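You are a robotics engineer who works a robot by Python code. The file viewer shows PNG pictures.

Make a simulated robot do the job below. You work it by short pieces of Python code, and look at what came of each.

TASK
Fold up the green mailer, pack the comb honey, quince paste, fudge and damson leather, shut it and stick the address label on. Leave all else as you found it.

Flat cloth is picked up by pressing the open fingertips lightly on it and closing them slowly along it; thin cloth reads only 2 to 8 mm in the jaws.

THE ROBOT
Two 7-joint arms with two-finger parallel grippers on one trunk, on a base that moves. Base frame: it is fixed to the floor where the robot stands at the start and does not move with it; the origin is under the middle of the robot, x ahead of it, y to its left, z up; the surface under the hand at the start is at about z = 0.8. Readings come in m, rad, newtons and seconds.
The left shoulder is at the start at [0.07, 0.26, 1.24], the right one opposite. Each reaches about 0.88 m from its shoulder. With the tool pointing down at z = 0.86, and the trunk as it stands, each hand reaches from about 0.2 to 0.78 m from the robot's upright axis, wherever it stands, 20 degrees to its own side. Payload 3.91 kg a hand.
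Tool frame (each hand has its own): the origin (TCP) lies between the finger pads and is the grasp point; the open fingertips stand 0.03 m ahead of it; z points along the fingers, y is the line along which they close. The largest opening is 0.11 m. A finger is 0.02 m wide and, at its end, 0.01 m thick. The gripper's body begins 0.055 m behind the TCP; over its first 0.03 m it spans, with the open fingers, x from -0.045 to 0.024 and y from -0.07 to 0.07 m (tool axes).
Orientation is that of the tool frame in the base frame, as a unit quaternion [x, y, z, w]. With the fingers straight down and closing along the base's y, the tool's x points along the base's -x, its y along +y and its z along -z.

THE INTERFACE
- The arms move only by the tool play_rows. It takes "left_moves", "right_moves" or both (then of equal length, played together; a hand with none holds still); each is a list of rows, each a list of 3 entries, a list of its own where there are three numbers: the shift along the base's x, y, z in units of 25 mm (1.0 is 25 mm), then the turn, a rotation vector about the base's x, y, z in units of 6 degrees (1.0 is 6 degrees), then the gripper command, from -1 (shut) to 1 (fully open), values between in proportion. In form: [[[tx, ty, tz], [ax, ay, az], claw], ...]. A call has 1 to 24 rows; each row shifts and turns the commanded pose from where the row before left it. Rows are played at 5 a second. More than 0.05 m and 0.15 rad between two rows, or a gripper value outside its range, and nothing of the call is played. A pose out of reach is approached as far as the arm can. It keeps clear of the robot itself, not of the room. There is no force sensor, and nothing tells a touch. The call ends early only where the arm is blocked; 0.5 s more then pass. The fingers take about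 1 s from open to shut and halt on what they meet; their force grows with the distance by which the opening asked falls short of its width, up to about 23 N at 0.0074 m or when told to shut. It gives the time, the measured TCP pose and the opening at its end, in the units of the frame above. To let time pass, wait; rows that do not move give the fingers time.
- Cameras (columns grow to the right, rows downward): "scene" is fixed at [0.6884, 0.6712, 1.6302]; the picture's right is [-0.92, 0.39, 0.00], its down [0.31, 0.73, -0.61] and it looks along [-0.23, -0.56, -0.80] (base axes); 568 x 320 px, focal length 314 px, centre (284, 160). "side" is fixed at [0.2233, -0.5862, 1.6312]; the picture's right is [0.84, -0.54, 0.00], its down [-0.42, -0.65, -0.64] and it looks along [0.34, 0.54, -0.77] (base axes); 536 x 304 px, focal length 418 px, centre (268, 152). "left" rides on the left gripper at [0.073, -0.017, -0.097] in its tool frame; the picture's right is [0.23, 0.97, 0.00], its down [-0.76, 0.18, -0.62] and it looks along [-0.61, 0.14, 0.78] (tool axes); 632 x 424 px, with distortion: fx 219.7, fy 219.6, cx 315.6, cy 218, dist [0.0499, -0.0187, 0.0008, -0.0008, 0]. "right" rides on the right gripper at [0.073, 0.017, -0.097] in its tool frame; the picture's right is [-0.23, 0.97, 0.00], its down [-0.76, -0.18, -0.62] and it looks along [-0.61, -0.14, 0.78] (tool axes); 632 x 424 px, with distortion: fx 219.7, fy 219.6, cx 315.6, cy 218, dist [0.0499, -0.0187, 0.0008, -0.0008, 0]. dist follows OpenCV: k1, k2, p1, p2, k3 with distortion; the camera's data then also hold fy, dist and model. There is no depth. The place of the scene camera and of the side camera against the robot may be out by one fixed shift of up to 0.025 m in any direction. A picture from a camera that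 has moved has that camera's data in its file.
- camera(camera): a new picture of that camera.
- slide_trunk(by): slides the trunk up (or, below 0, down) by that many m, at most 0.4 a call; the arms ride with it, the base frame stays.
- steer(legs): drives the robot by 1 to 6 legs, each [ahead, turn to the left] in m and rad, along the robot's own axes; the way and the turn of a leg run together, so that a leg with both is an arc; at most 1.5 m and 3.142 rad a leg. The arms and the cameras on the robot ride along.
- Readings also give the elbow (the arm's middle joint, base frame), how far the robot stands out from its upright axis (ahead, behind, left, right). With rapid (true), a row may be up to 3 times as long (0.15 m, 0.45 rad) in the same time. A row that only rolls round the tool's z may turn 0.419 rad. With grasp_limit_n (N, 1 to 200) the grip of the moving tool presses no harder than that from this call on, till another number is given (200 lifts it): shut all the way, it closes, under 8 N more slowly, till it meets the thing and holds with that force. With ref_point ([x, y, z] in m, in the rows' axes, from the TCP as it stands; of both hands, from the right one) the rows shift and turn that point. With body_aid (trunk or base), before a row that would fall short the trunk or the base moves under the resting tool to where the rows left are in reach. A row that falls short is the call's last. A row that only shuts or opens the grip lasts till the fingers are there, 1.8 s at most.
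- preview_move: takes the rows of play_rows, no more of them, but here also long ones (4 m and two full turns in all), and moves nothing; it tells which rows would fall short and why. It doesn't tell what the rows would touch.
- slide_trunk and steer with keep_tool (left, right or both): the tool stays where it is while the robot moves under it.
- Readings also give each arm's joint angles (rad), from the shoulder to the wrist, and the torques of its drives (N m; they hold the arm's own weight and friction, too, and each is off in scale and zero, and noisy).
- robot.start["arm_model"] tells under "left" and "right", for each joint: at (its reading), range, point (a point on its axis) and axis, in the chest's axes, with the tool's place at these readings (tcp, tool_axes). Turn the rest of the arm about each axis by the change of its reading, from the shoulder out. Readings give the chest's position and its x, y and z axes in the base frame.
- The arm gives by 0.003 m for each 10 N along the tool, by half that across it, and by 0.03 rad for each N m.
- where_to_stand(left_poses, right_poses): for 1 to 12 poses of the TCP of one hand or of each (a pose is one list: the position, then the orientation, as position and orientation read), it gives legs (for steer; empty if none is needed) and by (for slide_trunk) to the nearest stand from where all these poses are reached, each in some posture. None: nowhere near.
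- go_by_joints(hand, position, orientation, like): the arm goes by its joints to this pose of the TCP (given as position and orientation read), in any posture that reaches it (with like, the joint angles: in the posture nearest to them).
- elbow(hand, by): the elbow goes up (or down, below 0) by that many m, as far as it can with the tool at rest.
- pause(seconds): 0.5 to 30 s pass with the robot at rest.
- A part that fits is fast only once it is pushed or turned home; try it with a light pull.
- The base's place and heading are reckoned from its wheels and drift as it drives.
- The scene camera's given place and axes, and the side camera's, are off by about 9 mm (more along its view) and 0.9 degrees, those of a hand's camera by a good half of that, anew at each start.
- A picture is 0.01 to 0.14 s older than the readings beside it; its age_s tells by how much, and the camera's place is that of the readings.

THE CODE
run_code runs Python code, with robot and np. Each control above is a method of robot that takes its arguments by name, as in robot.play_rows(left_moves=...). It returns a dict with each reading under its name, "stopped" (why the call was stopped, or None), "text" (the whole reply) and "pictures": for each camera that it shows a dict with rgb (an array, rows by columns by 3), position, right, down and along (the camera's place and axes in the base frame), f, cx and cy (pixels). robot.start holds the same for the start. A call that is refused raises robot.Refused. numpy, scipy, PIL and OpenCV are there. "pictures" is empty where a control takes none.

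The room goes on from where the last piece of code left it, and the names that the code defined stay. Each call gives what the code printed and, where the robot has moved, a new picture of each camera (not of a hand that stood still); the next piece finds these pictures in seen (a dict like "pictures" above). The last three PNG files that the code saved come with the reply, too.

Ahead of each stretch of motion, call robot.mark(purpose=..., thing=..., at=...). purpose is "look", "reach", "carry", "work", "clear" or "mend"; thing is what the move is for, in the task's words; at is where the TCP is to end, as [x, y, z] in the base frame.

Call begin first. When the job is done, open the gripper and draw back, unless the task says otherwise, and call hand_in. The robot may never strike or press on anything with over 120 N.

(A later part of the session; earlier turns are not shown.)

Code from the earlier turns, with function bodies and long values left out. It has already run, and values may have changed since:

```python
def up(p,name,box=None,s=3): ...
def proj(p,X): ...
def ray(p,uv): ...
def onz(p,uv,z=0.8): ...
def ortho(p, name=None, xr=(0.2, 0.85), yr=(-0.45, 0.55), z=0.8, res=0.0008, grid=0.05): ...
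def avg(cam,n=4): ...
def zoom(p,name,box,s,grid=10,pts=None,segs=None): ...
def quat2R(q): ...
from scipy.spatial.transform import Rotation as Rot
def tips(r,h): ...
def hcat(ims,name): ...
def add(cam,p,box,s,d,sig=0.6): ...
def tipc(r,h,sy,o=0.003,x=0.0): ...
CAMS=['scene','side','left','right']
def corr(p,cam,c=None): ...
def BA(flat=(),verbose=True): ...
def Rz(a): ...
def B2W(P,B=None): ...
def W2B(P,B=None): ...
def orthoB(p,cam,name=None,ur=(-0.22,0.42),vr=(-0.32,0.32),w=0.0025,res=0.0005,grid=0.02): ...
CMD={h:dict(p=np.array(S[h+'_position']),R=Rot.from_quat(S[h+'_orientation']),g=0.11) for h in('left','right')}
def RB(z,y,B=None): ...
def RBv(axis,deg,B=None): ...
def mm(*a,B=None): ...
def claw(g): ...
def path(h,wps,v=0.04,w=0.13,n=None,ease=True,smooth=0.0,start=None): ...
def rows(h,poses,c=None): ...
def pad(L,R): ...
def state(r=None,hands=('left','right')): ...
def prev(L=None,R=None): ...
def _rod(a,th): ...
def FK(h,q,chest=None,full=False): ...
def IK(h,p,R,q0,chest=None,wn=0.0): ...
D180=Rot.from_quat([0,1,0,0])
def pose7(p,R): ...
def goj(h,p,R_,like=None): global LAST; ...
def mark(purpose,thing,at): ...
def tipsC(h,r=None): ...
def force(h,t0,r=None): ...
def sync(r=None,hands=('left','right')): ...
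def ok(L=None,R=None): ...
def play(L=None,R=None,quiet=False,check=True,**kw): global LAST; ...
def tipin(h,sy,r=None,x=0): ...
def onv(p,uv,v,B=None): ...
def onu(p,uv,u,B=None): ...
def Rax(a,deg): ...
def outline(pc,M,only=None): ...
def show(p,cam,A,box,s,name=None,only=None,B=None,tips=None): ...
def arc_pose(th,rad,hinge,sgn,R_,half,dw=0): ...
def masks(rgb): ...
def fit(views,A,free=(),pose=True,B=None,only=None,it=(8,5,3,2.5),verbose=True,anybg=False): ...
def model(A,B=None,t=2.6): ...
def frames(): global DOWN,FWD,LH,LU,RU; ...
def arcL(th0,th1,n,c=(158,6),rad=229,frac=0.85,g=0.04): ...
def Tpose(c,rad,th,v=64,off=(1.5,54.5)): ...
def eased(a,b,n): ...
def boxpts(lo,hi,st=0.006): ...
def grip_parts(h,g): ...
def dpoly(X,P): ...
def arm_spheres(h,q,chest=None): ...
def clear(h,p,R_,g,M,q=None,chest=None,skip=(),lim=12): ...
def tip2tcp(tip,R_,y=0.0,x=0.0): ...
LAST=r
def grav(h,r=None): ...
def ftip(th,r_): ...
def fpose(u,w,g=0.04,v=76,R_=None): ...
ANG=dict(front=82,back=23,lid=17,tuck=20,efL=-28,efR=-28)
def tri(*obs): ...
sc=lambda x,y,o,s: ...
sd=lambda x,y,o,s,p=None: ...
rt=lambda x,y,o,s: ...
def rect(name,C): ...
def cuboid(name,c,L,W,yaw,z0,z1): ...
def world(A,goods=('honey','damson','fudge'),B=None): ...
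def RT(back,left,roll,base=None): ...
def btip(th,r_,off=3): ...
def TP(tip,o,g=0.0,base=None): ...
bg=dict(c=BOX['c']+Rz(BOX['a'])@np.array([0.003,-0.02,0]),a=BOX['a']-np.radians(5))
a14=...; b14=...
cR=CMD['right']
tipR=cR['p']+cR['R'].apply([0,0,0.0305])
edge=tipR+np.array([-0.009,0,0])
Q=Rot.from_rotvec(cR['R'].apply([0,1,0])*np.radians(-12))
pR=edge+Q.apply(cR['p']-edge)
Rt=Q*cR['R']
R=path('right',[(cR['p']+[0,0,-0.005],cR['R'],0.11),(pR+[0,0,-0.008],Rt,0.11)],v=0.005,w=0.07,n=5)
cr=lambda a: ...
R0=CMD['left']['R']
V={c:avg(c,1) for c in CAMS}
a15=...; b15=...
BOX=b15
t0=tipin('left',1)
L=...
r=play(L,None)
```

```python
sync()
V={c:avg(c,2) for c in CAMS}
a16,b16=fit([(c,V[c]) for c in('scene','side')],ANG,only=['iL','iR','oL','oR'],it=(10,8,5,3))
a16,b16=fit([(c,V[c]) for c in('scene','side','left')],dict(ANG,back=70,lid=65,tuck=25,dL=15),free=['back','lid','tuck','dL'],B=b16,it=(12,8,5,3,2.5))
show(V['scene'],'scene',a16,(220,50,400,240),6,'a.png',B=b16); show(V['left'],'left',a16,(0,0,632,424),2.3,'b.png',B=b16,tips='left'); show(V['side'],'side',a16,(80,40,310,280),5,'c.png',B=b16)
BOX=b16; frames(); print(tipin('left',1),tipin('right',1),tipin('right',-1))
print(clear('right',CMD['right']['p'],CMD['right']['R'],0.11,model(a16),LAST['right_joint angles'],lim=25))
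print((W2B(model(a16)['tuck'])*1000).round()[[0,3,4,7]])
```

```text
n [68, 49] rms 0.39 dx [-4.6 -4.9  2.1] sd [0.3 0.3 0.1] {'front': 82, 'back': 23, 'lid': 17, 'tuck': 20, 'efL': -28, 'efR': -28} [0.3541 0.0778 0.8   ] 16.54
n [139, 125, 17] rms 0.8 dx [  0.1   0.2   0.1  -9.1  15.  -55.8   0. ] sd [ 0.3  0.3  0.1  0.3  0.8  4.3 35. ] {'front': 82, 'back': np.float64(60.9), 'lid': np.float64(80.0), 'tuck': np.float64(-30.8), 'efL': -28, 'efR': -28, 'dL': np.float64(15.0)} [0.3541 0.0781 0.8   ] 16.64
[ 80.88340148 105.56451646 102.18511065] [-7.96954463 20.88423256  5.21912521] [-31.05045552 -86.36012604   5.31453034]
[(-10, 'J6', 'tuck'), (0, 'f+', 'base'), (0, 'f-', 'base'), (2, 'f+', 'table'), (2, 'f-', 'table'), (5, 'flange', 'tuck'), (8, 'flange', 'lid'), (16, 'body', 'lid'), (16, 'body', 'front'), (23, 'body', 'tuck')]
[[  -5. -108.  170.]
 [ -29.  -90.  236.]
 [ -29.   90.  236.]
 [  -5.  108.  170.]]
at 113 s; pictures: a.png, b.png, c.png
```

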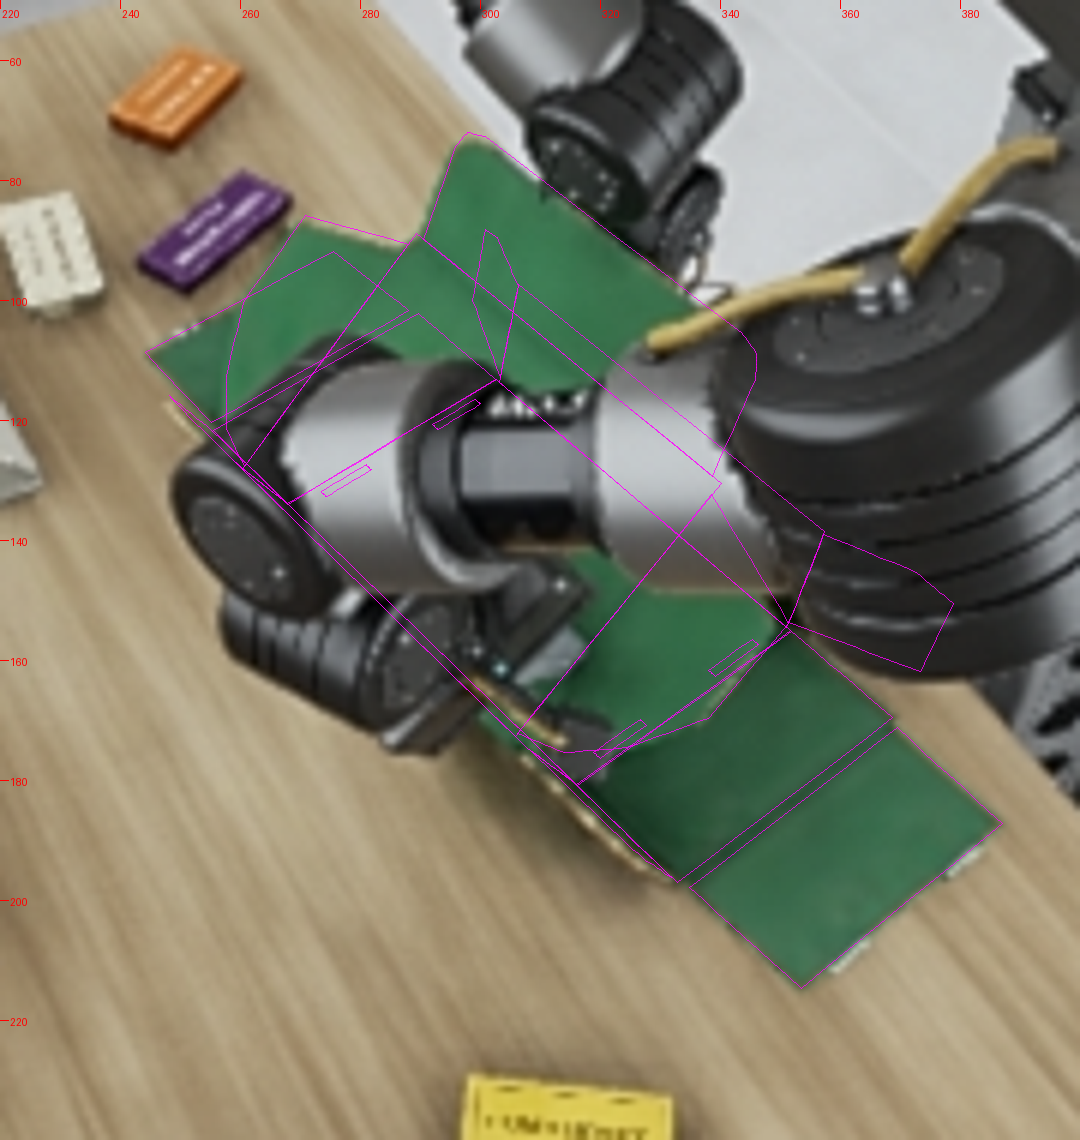

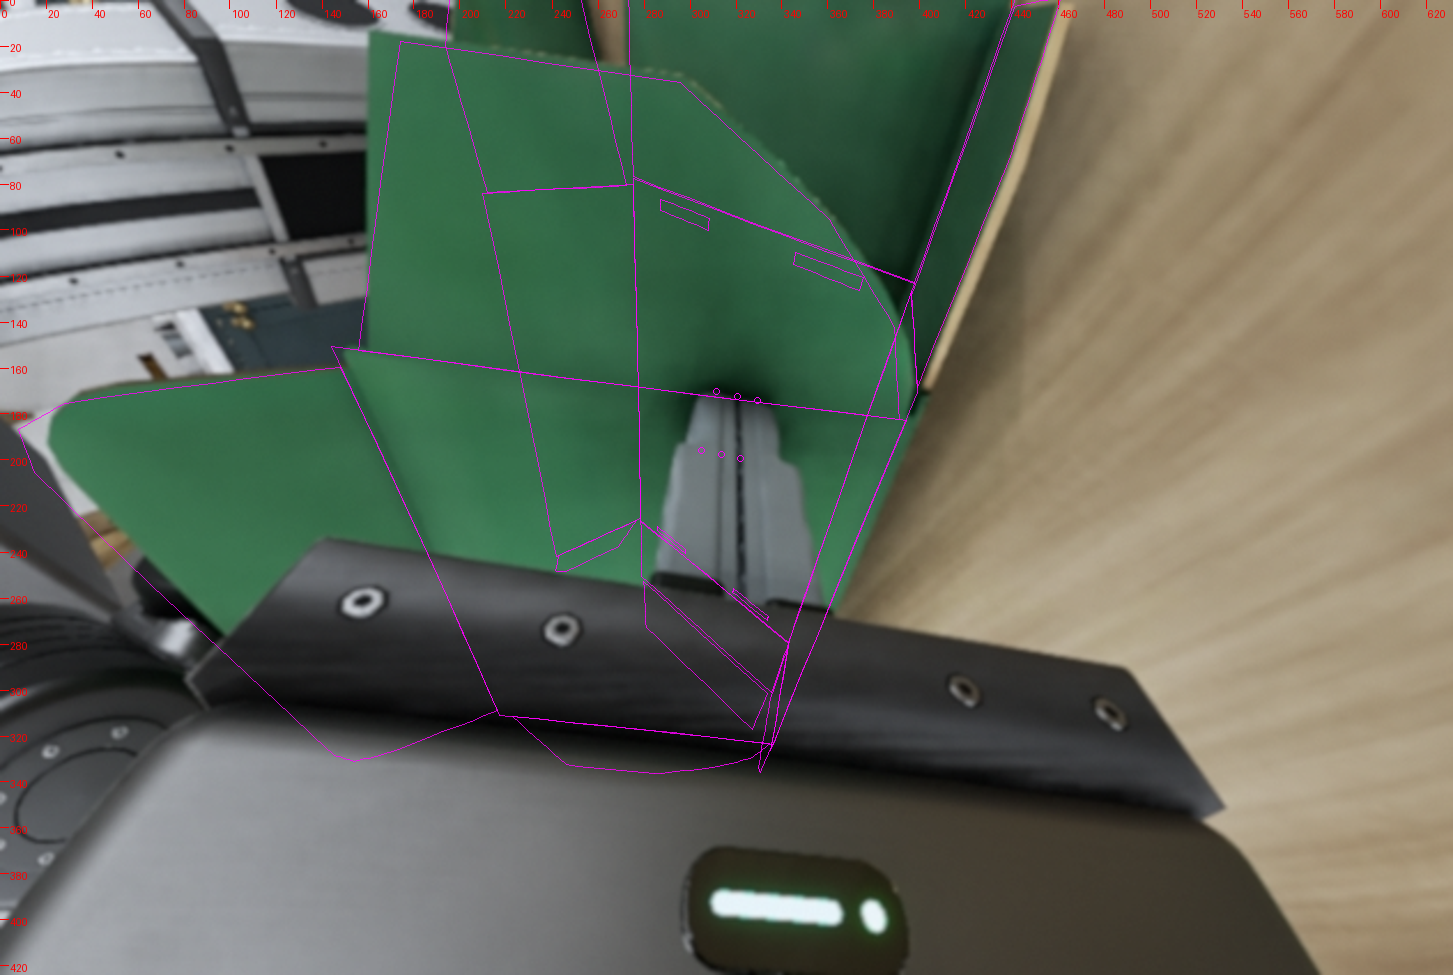

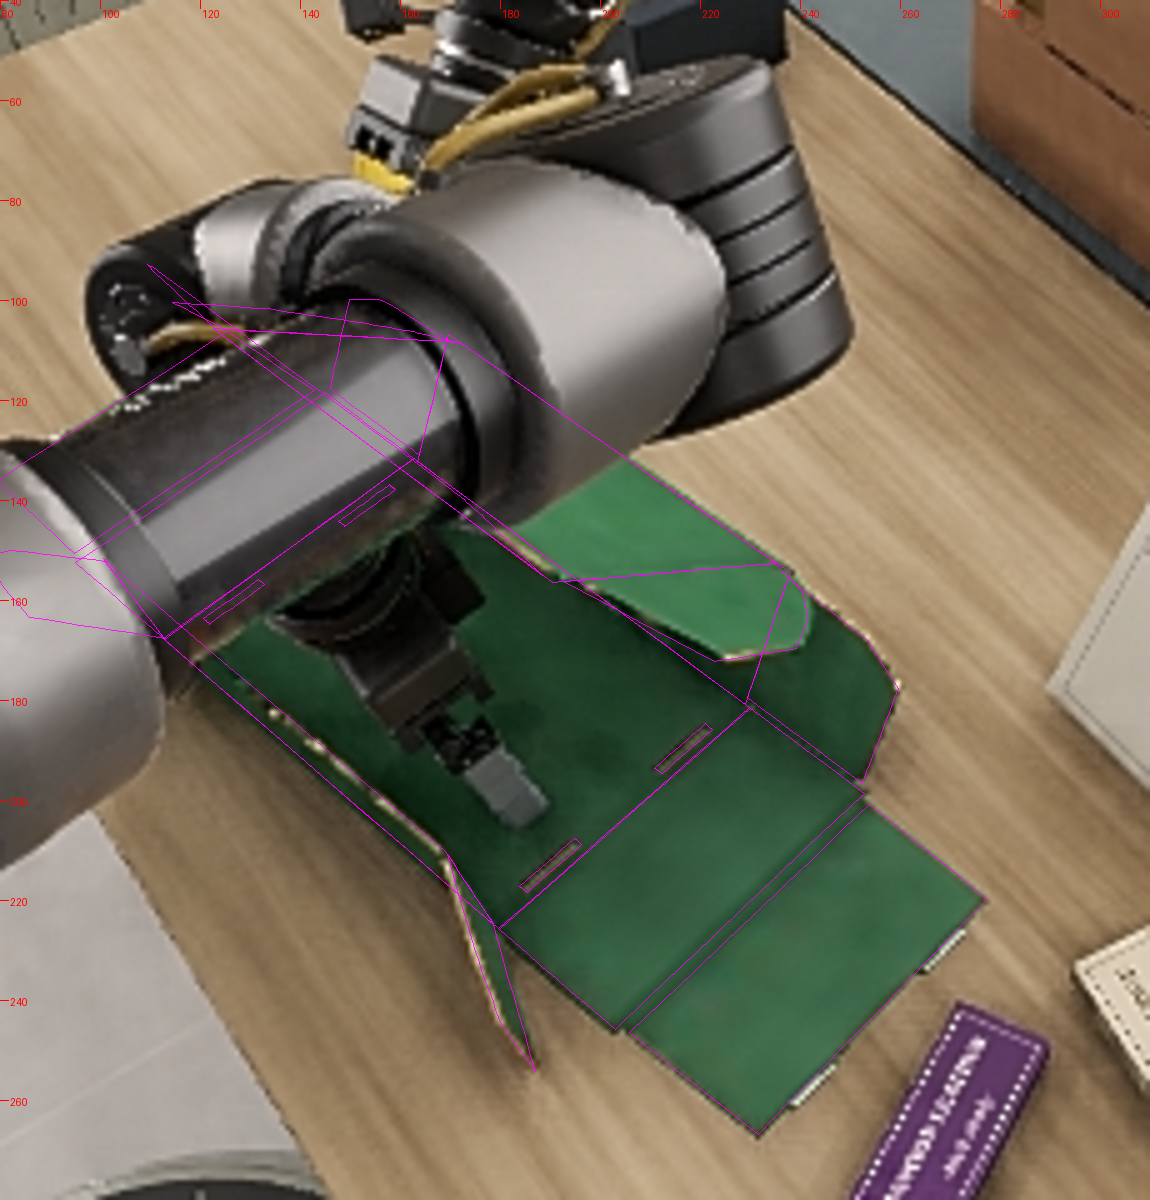

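```python
q=LAST['left_joint angles']
plan=[((110,106,122),(42,11,0),(58,55)),((160,103,118),(40,12,0),(42,44)),((195,98,90),(38,14,0),(30,36)),((170,92,50),(42,12,0),(34,39)),((139,90,37),(42,10,0),(42,43))]
for th in(60,80,100,120,135,148):
    t=btip(th,62,9); d={60:36,80:18,100:-3,120:-25,135:-42,148:-58}[th]
    plan.append(((t[0],88,t[1]),(42,10,0),(th,d)))
for tip,o,(al,ld) in plan:
    R_=RT(*o); p_=tip2tcp(mm(*tip),R_); q,e,m,el=IK('left',p_,R_,q)
    print(np.round(tip),o,round(e,4),round(m,2),q.round(2),clear('left',p_,R_,0,world(dict(ANG,back=al,lid=ld,tuck=5),('honey',)),q,lim=15)[:8])
for yaw in(5,10):
    R_=Rot.from_rotvec([0,0,np.radians(yaw)])*D180; p_=mm(-48,-42,32.5); q,e,m,el=IK('right',p_,R_,LAST['right_joint angles'])
    print(yaw,round(e,4),round(m,2),q.round(2))
    for ld in(-52,-58,-64): print('    ',ld,clear('right',p_,R_,0.11,model(dict(ANG,back=148,lid=ld,tuck=0)),q,lim=20,skip=[(f,k) for f in('f+','f-') for k in('base','oR')])[:8])
```

```text
[110 106 122] (42, 11, 0) 0.0 0.38 [ 1.6   0.48 -2.18  1.44 -1.07  0.85  1.16] [(7, 'f-', 'dL'), (7, 'f-', 'lid'), (10, 'f+', 'dL'), (10, 'f+', 'lid')]
[160 103 118] (40, 12, 0) 0.0001 0.31 [ 1.6   0.38 -2.26  1.19 -1.11  0.97  0.99] [(11, 'f-', 'lid'), (12, 'f-', 'dL')]
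[195  98  90] (38, 14, 0) 0.0001 0.23 [ 1.52  0.28 -2.33  0.91 -1.13  1.08  0.82] [(0, 'body', 'tuck'), (0, 'body', 'lid'), (4, 'body', 'dL'), (14, 'f-', 'lid')]
[170  92  50] (42, 12, 0) 0.0003 0.16 [ 1.42  0.2  -2.4   0.8  -1.13  1.15  0.8 ] [(2, 'body', 'lid'), (3, 'body', 'dL')]
[139  90  37] (42, 10, 0) 0.0001 0.3 [ 1.41  0.27 -2.27  0.99 -1.11  0.96  0.93] [(3, 'f-', 'lid'), (4, 'body', 'lid'), (4, 'f-', 'back'), (4, 'body', 'dL'), (10, 'f-', 'dL'), (11, 'f+', 'lid'), (11, 'f+', 'back')]
[120.  88.  52.] (42, 10, 0) 0.0 0.36 [ 1.45  0.34 -2.21  1.18 -1.07  0.87  1.05] [(1, 'f-', 'back'), (4, 'f-', 'lid'), (8, 'f+', 'back'), (11, 'f+', 'lid'), (13, 'f-', 'dL')]
[101.  88.  62.] (42, 10, 0) 0.0 0.4 [ 1.47  0.4  -2.17  1.32 -1.05  0.8   1.14] [(3, 'f-', 'back'), (8, 'f-', 'lid'), (9, 'f+', 'back'), (15, 'f+', 'lid')]
[79. 88. 65.] (42, 10, 0) 0.0 0.43 [ 1.47  0.44 -2.13  1.44 -1.02  0.73  1.21] [(4, 'f-', 'back'), (9, 'f+', 'back'), (9, 'f-', 'lid')]
[58. 88. 61.] (42, 10, 0) 0.0 0.46 [ 1.44  0.47 -2.11  1.52 -1.    0.66  1.27] [(6, 'f-', 'back'), (8, 'f+', 'back'), (10, 'f-', 'lid')]
[44. 88. 53.] (42, 10, 0) 0.0 0.47 [ 1.42  0.48 -2.09  1.56 -0.99  0.62  1.29] [(7, 'f-', 'back'), (8, 'f+', 'back'), (12, 'f-', 'lid')]
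[33. 88. 43.] (42, 10, 0) 0.0 0.48 [ 1.39  0.49 -2.08  1.58 -0.98  0.59  1.3 ] [(6, 'f+', 'back'), (8, 'f-', 'back'), (12, 'f-', 'lid')]
5 0.0001 0.18 [ 1.39 -0.22 -2.15  1.79 -1.08 -0.28 -2.81]
     -52 [(-28, 'J5', 'tuck'), (2, 'f+', 'table'), (2, 'f-', 'table'), (2, 'J6', 'lid'), (5, 'body', 'lid'), (6, 'flange', 'lid'), (11, 'f-', 'front'), (11, 'body', 'front')]
     -58 [(-26, 'J5', 'tuck'), (2, 'f+', 'table'), (2, 'f-', 'table'), (11, 'f-', 'front'), (11, 'body', 'front'), (15, 'body', 'lid'), (17, 'J6', 'lid'), (20, 'f-', 'efR')]
     -64 [(-6, 'J5', 'tuck'), (2, 'f+', 'table'), (2, 'f-', 'table'), (11, 'f-', 'front'), (11, 'body', 'front'), (20, 'f-', 'efR'), (20, 'body', 'lid')]
10 0.0002 0.13 [ 1.43 -0.24 -2.19  1.8  -1.02 -0.26 -2.88]
     -52 [(-28, 'J5', 'tuck'), (2, 'J6', 'lid'), (2, 'f+', 'table'), (2, 'f-', 'table'), (6, 'flange', 'lid'), (7, 'body', 'lid'), (15, 'body', 'front'), (16, 'f-', 'front')]
     -58 [(-25, 'J5', 'tuck'), (2, 'f+', 'table'), (2, 'f-', 'table'), (15, 'body', 'front'), (16, 'f-', 'front'), (16, 'body', 'lid'), (17, 'J6', 'lid')]
     -64 [(-4, 'J5', 'tuck'), (2, 'f+', 'table'), (2, 'f-', 'table'), (15, 'body', 'front'), (16, 'f-', 'front')]
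at 113 s; pictures: none, as the robot has not moved
```

```python
mark('mend','green mailer: let the lid back, come under the back wall',tip2tcp(mm(139,90,37),RT(42,10,0)))
L=path('left',[TP((110,106,124),(42,11,0)),TP((160,103,120),(40,12,0)),TP((195,98,92),(38,14,0))],v=0.02,smooth=0.6)
H8=Rot.from_rotvec([0,0,np.radians(9)])*D180
cR=CMD['right']; pr=W2B(cR['p'])*1000
n=len(L)
R=[(cR['p']+[0,0,-0.004],cR['R'],0.11)]*(n-1)+path('right',[(mm(pr[0],pr[1],39),None,None),(mm(-48,-42,37),H8,None),(mm(-48,-42,24),H8,None)],v=0.012,w=0.07,n=7)
r=play(L,R); print(r['right_joint torques'])
V={c:avg(c,1) for c in CAMS}
a17,b17=fit([(c,V[c]) for c in('scene','side')],dict(ANG,back=32,lid=38,tuck=8,dL=10),free=['back','lid','tuck'],it=(12,8,5,3,2.5))
show(V['scene'],'scene',a17,(200,50,400,240),6,'a.png',B=b17); show(V['left'],'left',a17,(0,0,632,424),2.3,'b.png',B=b17,tips='left')
```

```text
every row is in reach
t 116.5
left B [214.  103.5 114.1] errB [ 0.5 -0.2 -0.8] rot [-0.08 -0.29 -0.43] w 0.0 q [ 1.52  0.28 -2.33  0.92 -1.12  1.07  0.83] elb [0.44 0.34 1.25]
right B [-47.7 -41.5  32.7] errB [0.3 0.5 8.7] rot [-0.07 -0.34 -0.05] w 109.4 q [ 1.37 -0.2  -2.12  1.78 -1.11 -0.3  -2.89] elb [ 0.43 -0.16  1.2 ]
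[13.41, -1.97, 2.51, -0.26, 0.45, 0.24, -0.15]
n [123, 145] rms 1.01 dx [ 0.5 -0.1 -0.2 -2.6  4.1 -6.6] sd [0.3 0.3 0.1 0.6 0.7 1.9] {'front': 82, 'back': np.float64(29.4), 'lid': np.float64(42.1), 'tuck': np.float64(1.4), 'efL': -28, 'efR': -28, 'dL': 10} [0.3547 0.0782 0.8   ] 16.44
at 117 s; pictures: scene, right, left, side, a.png, b.png
```

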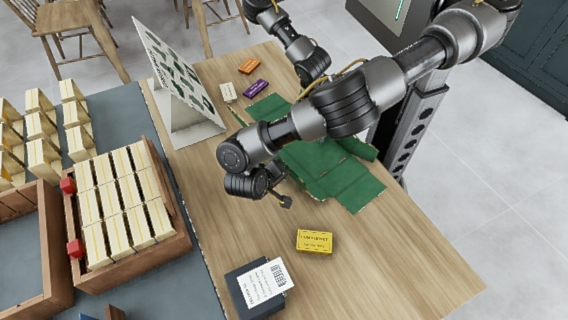

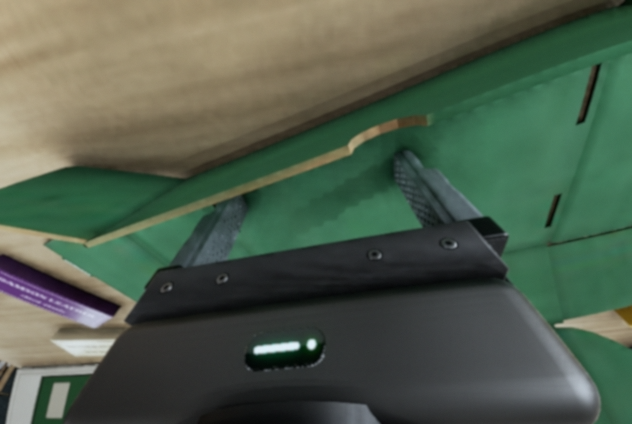

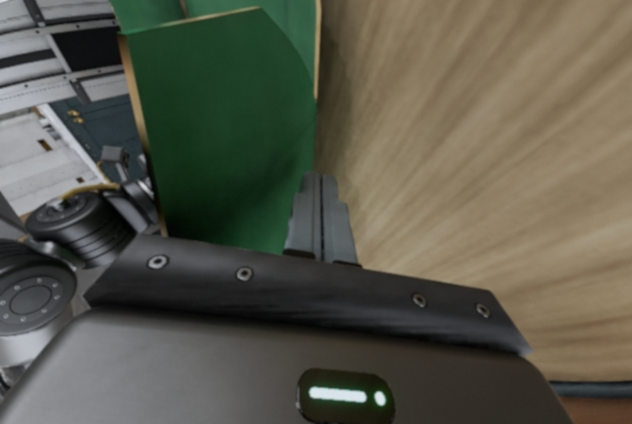

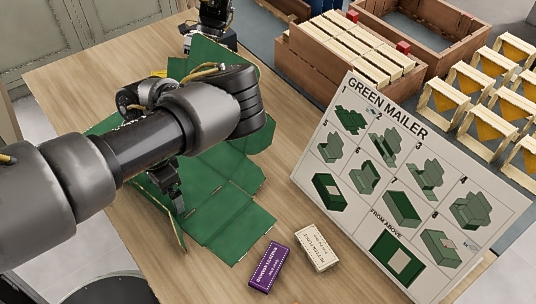

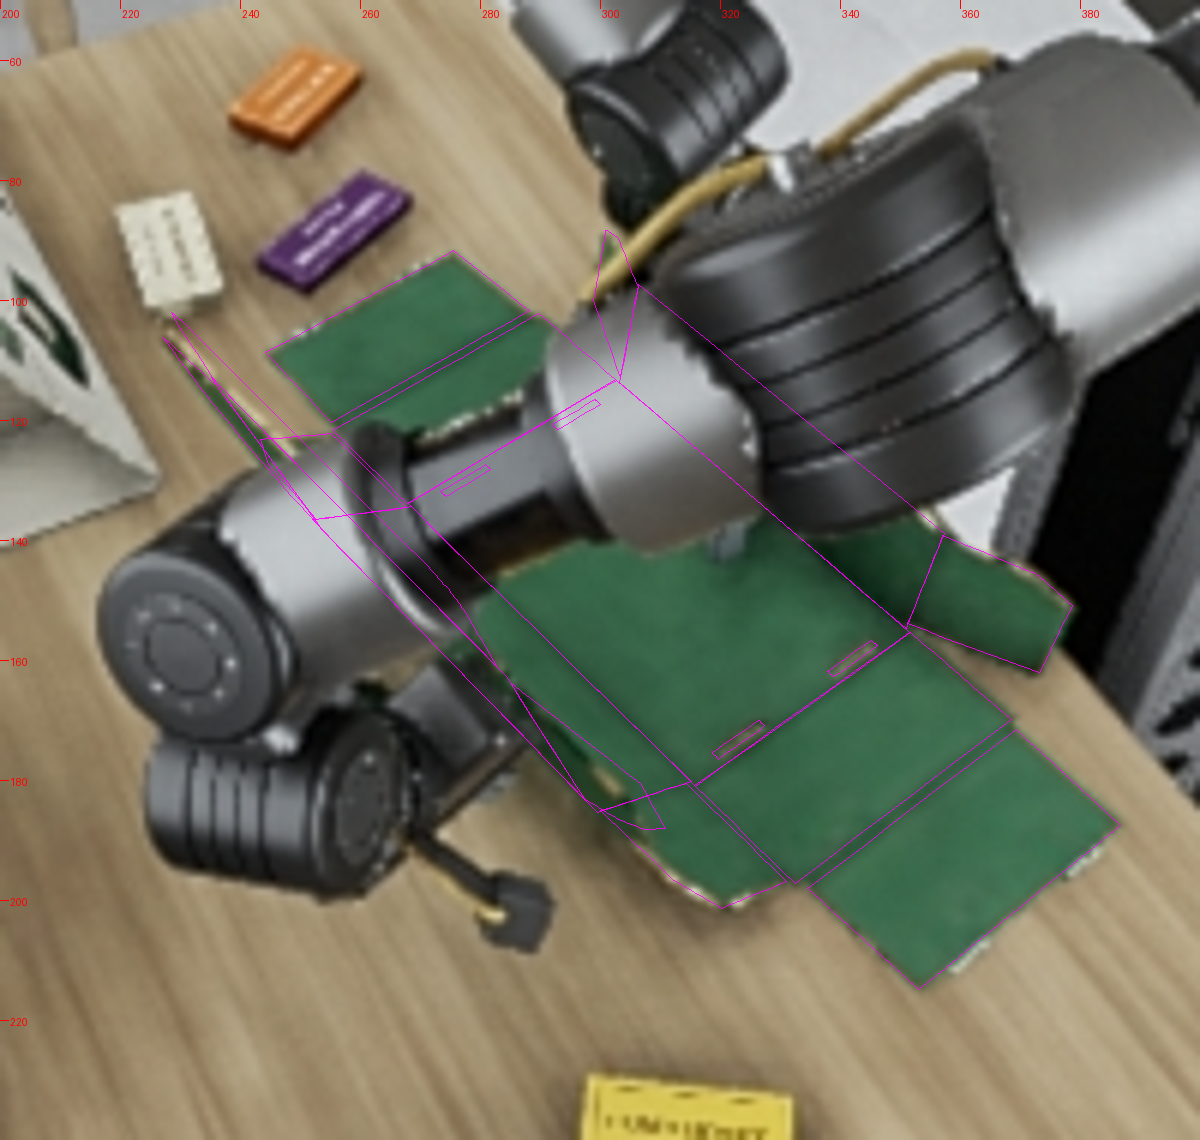

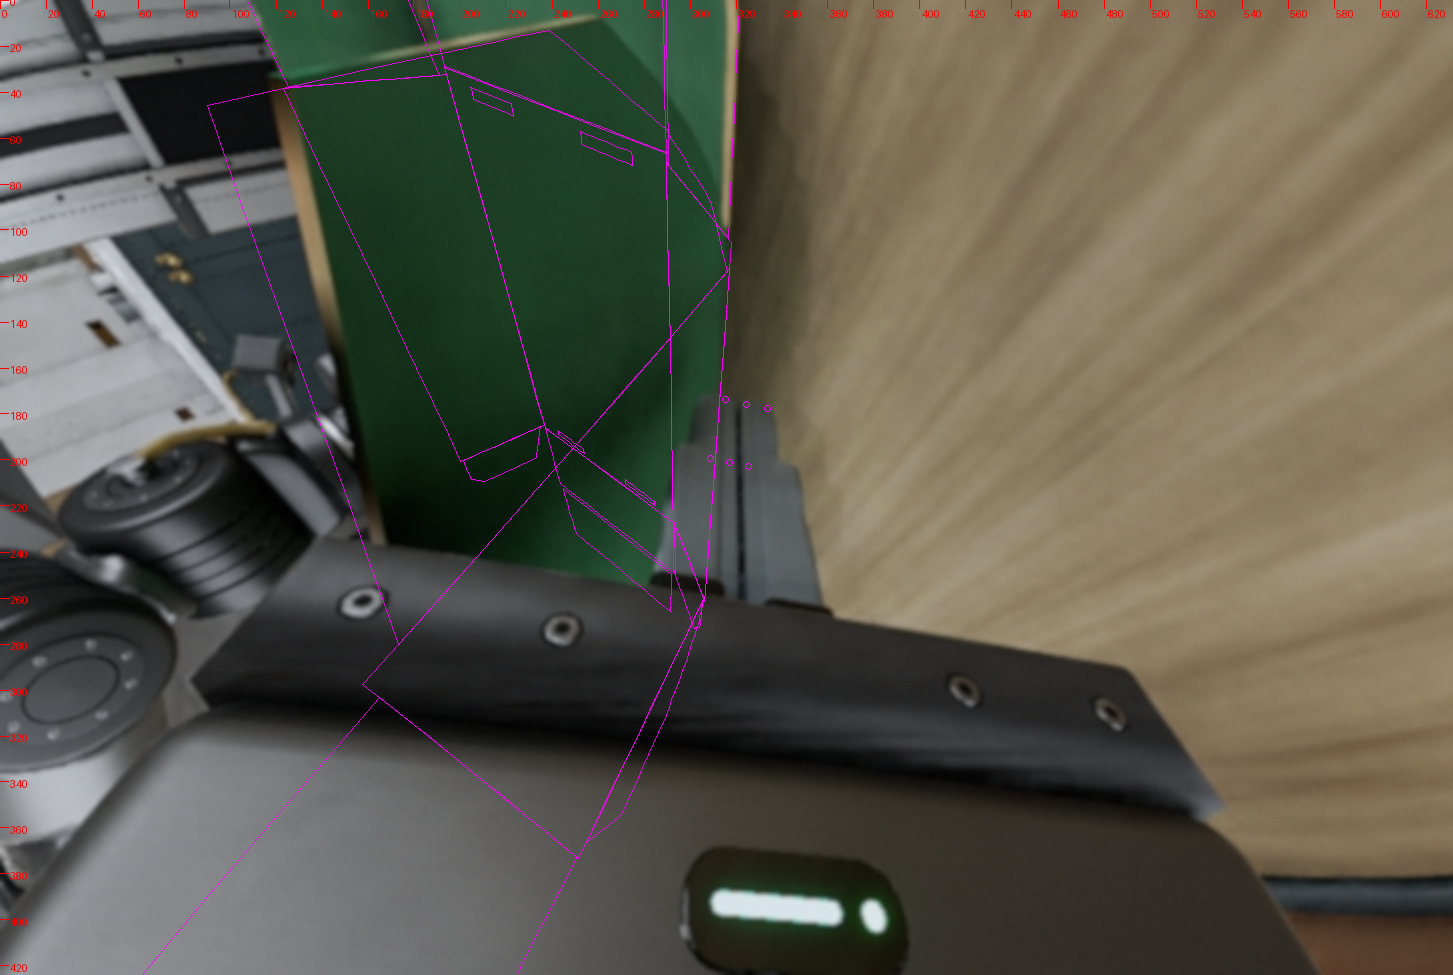

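```python
import inspect
BOX=b17; frames()
ANG.update(a17)
print(BOX, ANG)
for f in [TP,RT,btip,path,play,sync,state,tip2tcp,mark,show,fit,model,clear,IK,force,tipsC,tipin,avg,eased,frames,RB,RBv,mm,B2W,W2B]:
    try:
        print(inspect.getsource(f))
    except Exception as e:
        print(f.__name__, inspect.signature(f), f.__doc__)
state()
```

```text
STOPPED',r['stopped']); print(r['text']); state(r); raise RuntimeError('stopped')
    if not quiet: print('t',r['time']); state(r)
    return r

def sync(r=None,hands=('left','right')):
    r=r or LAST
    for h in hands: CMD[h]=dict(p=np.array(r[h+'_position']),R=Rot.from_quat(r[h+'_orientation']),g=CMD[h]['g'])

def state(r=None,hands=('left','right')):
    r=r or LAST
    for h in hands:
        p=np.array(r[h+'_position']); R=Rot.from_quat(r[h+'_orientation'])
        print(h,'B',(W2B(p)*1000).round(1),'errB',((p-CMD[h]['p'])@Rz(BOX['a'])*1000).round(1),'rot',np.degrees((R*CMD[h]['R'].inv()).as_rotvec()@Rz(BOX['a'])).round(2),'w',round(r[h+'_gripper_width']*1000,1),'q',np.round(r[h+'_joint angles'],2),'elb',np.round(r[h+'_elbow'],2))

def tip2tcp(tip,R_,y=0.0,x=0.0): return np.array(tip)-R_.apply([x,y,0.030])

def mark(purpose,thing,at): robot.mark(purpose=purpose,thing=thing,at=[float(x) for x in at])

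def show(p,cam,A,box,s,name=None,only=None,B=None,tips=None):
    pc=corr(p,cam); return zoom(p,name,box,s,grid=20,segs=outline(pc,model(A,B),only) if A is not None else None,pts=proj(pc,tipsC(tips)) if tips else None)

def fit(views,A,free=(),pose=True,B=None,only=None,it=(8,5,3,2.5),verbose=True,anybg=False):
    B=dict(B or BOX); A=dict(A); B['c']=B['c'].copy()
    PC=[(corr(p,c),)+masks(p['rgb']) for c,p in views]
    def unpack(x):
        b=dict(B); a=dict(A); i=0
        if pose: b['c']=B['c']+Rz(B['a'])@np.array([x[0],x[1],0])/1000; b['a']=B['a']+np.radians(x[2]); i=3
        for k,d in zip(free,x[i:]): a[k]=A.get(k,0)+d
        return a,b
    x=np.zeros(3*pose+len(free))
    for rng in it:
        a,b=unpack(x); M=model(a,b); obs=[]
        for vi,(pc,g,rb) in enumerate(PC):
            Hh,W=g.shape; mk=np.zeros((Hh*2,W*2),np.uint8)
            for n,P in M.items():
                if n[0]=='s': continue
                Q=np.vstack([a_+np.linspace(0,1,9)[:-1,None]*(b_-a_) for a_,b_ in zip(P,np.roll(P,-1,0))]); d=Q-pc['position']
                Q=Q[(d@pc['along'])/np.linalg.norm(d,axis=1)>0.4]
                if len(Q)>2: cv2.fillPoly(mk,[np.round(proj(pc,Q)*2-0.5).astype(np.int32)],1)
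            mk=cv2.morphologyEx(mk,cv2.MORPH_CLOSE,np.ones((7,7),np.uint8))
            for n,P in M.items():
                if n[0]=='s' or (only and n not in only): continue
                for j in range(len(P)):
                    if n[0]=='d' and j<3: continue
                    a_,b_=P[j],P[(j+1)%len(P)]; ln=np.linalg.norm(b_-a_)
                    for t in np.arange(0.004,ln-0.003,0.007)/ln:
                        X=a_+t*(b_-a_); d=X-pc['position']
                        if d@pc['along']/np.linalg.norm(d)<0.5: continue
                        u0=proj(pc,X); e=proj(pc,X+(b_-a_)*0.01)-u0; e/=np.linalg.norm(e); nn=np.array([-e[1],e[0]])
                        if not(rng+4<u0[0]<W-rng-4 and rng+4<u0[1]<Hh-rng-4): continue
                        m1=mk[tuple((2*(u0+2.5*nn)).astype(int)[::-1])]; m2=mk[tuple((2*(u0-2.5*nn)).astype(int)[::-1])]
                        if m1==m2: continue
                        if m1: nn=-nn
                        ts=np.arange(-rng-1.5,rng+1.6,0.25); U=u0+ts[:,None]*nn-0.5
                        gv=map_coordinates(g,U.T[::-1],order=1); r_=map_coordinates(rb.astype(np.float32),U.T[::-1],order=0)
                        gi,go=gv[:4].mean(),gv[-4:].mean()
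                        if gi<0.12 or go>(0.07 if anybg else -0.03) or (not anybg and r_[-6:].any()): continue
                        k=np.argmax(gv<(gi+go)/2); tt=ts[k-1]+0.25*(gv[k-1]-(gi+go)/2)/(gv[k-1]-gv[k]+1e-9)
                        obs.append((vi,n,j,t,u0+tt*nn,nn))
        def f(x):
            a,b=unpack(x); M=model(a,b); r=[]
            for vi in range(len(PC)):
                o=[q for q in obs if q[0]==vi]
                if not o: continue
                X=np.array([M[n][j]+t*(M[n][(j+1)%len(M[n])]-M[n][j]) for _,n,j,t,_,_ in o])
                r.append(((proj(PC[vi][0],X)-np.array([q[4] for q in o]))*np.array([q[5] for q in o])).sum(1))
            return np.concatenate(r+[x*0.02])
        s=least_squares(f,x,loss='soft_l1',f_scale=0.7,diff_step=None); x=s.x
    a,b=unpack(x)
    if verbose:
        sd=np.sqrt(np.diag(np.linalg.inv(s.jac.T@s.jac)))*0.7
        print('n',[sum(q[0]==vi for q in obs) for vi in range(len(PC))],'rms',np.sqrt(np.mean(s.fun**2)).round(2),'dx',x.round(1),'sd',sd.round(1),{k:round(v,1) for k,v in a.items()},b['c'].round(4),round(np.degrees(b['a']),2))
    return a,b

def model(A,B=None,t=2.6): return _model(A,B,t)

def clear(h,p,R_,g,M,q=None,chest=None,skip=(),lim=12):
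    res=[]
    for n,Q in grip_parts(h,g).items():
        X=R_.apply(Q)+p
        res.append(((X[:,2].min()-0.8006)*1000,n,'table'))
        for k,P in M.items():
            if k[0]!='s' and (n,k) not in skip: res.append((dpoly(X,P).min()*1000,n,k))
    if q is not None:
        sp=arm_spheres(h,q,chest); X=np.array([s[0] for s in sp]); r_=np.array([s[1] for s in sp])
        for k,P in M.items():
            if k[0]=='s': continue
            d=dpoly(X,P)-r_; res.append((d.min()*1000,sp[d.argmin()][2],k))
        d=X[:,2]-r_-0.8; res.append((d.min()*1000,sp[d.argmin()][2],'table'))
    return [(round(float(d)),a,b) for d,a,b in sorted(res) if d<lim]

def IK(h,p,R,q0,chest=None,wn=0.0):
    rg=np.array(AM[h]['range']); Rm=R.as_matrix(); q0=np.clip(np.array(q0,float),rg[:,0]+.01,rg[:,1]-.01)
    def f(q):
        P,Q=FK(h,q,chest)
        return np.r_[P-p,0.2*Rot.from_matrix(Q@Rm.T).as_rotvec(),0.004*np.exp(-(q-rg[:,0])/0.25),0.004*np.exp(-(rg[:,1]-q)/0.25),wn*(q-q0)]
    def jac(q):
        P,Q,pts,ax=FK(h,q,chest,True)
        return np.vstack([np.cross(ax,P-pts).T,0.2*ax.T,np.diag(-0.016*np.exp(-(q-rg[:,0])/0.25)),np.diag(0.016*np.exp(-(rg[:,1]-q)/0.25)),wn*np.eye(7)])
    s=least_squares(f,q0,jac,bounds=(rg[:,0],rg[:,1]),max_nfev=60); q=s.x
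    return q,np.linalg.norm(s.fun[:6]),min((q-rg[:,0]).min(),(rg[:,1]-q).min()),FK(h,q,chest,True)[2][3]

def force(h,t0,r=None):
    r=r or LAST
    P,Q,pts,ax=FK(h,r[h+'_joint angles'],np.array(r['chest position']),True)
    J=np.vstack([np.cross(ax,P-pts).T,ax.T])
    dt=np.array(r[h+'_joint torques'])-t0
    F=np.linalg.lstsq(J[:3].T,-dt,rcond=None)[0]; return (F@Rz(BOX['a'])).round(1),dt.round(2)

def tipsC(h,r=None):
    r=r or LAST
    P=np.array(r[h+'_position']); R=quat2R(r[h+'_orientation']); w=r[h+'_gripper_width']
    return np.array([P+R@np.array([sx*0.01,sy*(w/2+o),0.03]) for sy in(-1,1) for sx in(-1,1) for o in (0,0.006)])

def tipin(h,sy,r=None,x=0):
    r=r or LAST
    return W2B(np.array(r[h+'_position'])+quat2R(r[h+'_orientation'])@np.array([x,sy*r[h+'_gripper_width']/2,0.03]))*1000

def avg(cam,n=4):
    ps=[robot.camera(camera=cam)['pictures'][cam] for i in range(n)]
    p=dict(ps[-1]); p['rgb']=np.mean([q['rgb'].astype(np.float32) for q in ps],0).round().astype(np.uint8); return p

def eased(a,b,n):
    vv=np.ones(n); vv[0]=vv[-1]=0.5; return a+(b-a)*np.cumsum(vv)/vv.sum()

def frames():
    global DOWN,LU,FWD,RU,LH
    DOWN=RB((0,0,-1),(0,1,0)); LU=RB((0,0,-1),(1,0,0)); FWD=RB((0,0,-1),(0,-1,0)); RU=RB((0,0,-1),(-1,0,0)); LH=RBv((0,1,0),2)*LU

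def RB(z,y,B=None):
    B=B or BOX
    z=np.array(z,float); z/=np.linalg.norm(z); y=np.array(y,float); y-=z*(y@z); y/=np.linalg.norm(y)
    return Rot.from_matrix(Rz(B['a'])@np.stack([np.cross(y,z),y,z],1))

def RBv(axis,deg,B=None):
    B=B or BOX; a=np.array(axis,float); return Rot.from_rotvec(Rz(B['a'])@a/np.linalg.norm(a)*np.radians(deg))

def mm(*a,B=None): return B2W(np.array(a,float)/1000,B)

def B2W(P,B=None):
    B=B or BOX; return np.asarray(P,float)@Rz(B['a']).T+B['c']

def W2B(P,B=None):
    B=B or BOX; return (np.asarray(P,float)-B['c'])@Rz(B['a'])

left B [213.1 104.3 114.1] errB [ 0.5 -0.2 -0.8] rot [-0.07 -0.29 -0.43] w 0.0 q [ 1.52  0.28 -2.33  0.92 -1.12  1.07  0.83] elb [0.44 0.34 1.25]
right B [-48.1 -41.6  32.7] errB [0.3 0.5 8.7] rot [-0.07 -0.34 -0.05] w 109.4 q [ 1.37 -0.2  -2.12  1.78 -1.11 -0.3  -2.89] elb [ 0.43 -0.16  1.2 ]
at 117 s; pictures: none, as the robot has not moved
```

```python
print(BOX, ANG)
ps=avg('scene'); pd=avg('side')
show(ps,'scene',ANG,(200,20,520,260),3,'a.png')
show(pd,'side',ANG,(60,0,400,230),3,'b.png')
```

```text
{'c': array([0.35465822, 0.07815769, 0.8       ]), 'a': np.float64(0.2868708045206117)} {'front': 82, 'back': np.float64(29.3842538645654), 'lid': np.float64(42.05826084157635), 'tuck': np.float64(1.4473274493118193), 'efL': -28, 'efR': -28, 'dL': 10}
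at 117 s; pictures: a.png, b.png
```

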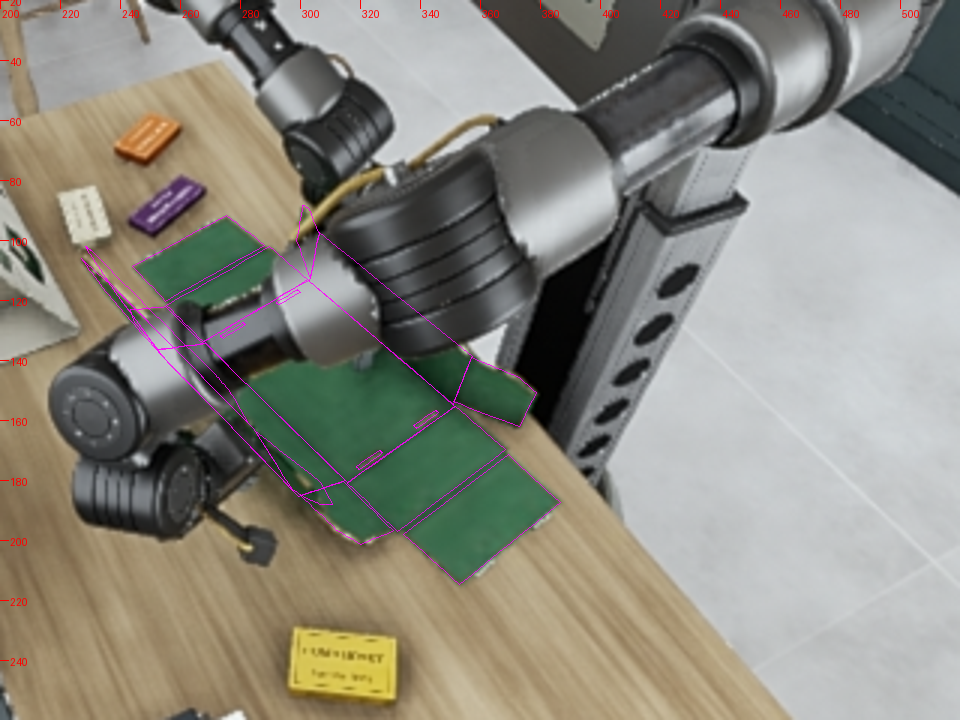

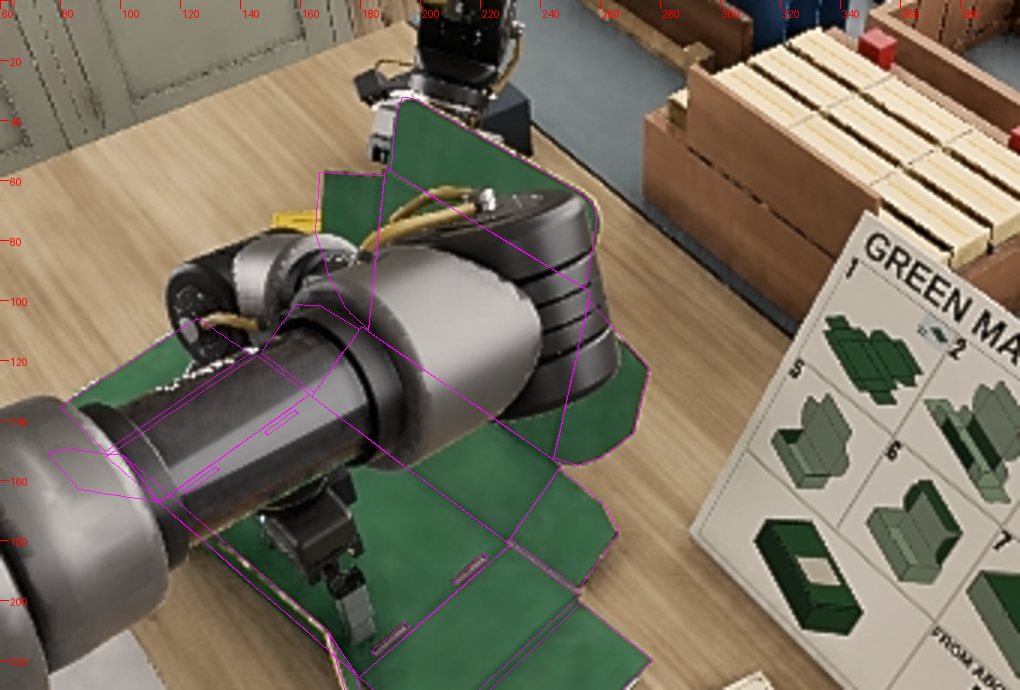

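```python
tqL0=np.array(LAST['left_joint torques']); tqR0=np.array(LAST['right_joint torques'])
def BT(th,v=88,r_=62,off=9,o=(42,10,0)):
    t=btip(th,r_,off); return TP((t[0],v,t[1]),o)
wps=[TP((170,92,50),(42,12,0)),TP((139,90,37),(42,10,0)),BT(45),BT(60),BT(80),BT(95)]
mark('work','green mailer: back wall',wps[-1][0])
L=path('left',wps,v=0.014,smooth=0.5)
print(len(L))
r=play(L=L)
print(force('left',tqL0),force('right',tqR0))
ps=avg('scene'); pd=avg('side')
A=dict(ANG); A.update(back=95,lid=30)
show(ps,'scene',A,(200,20,520,260),3,'a.png')
show(pd,'side',A,(60,0,400,230),3,'b.png')
```

```text
12
every row is in reach
t 119.4
left B [109.2  92.4  96.5] errB [4.5 0.6 9.4] rot [-0.05  0.8  -0.03] w 2.4 q [ 1.44  0.42 -2.07  1.35 -1.15  0.76  1.11] elb [0.42 0.39 1.23]
right B [-49.4 -41.1  33.1] errB [-1.   1.1  9.1] rot [0.   0.   0.06] w 109.9 q [ 1.36 -0.2  -2.12  1.78 -1.11 -0.3  -2.9 ] elb [ 0.42 -0.16  1.21]
(array([13.8,  6. , 21.6]), array([-13.62,  -2.1 ,  -0.91,   4.67,   1.98,  -1.53,  -0.03])) (array([-4.2, -2.2, -1. ]), array([ 1.46,  0.45,  1.94, -1.28,  0.51, -0.85,  0.2 ]))
at 120 s; pictures: scene, left, side, a.png, b.png
```

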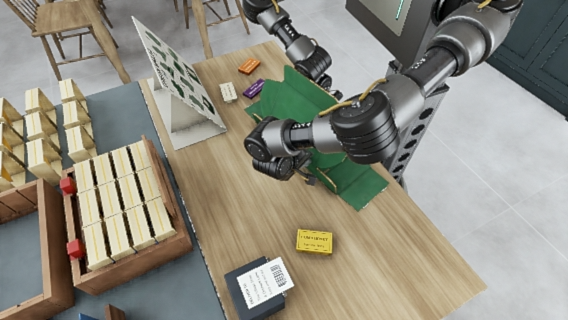

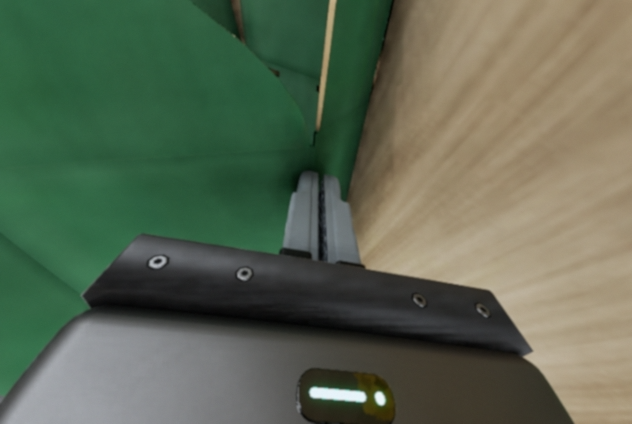

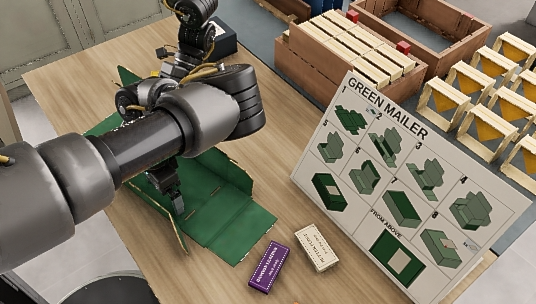

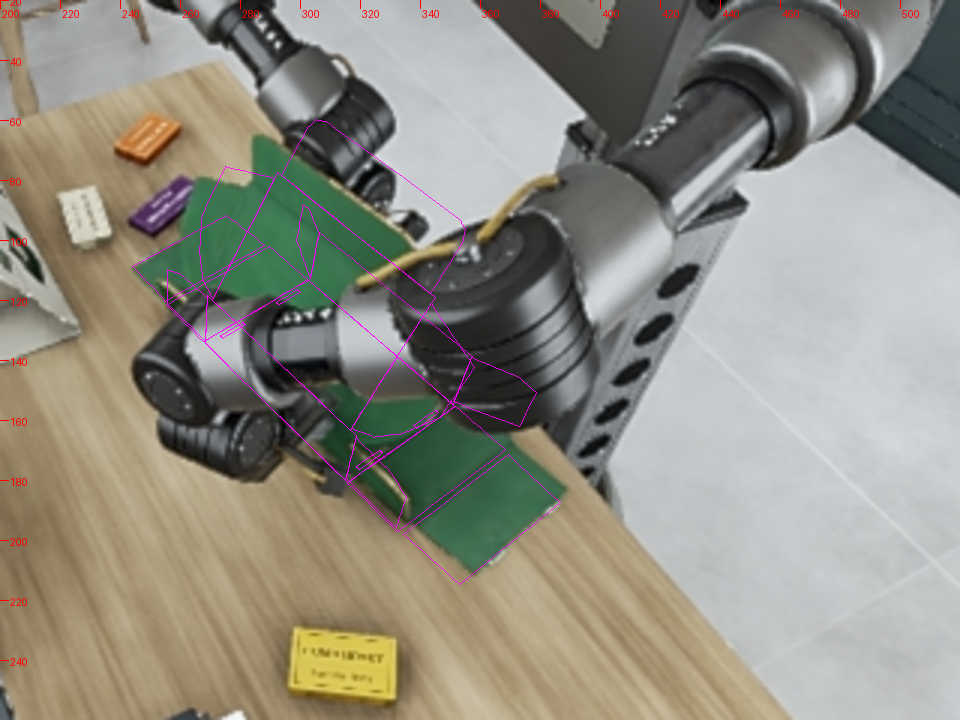

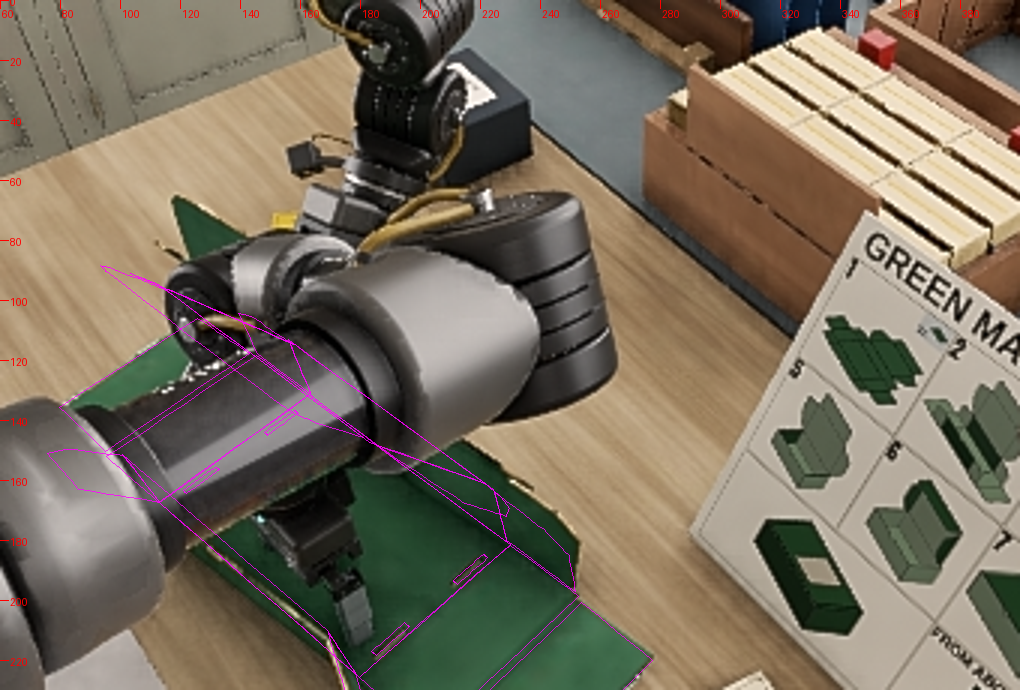

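```python
pl=avg('left'); pr=avg('right')
A=dict(ANG); A.update(back=88,lid=25,tuck=0)
a18,b18=fit([('scene',ps),('side',pd),('right',pr)],A,free=['front'],only=['iL','iR','oL','oR','front'],it=(10,8,5,3,2.5))
a18,_=fit([('scene',ps),('side',pd)],a18,free=['back','lid','tuck'],pose=False,B=b18,only=['ebL','ebR','dR','dL','tuck','lid'],it=(12,8,5,3),anybg=True)
show(ps,'scene',a18,(230,40,420,230),5,'a.png',B=b18,tips='left')
show(pd,'side',a18,(60,30,300,280),4,'b.png',B=b18)
show(pl,'left',a18,(100,0,520,300),2.5,'c.png',B=b18,tips='left')
print(W2B(tipsC('left'),b18)*1000)
```

```text
n [66, 67, 12] rms 0.63 dx [-8.1 -1.   2.2  0. ] sd [ 0.3  0.3  0.1 35. ] {'front': np.float64(82.0), 'back': 88, 'lid': 25, 'tuck': 0, 'efL': -28, 'efR': -28, 'dL': 10} [0.3472 0.0749 0.8   ] 18.63
n [63, 73] rms 1.15 dx [-11.3  18.7 -36.1] sd [0.4 0.7 0.7] {'front': np.float64(82.0), 'back': np.float64(76.7), 'lid': np.float64(43.7), 'tuck': np.float64(-36.1), 'efL': -28, 'efR': -28, 'dL': 10} [0.3472 0.0749 0.8   ] 18.63
[[ 98.96179974  76.12427156  77.37547834]
 [ 94.58867761  76.99475474  81.39020895]
 [ 99.67655602  95.80468951  73.88688656]
 [ 95.30343389  96.67517269  77.90161716]
 [100.71104859  75.77607829  75.7695861 ]
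 [105.08417073  74.90559511  71.7548555 ]
 [101.42580488  95.45649624  72.28099432]
 [105.79892701  94.58601307  68.26626371]]
at 120 s; pictures: a.png, b.png, c.png
```

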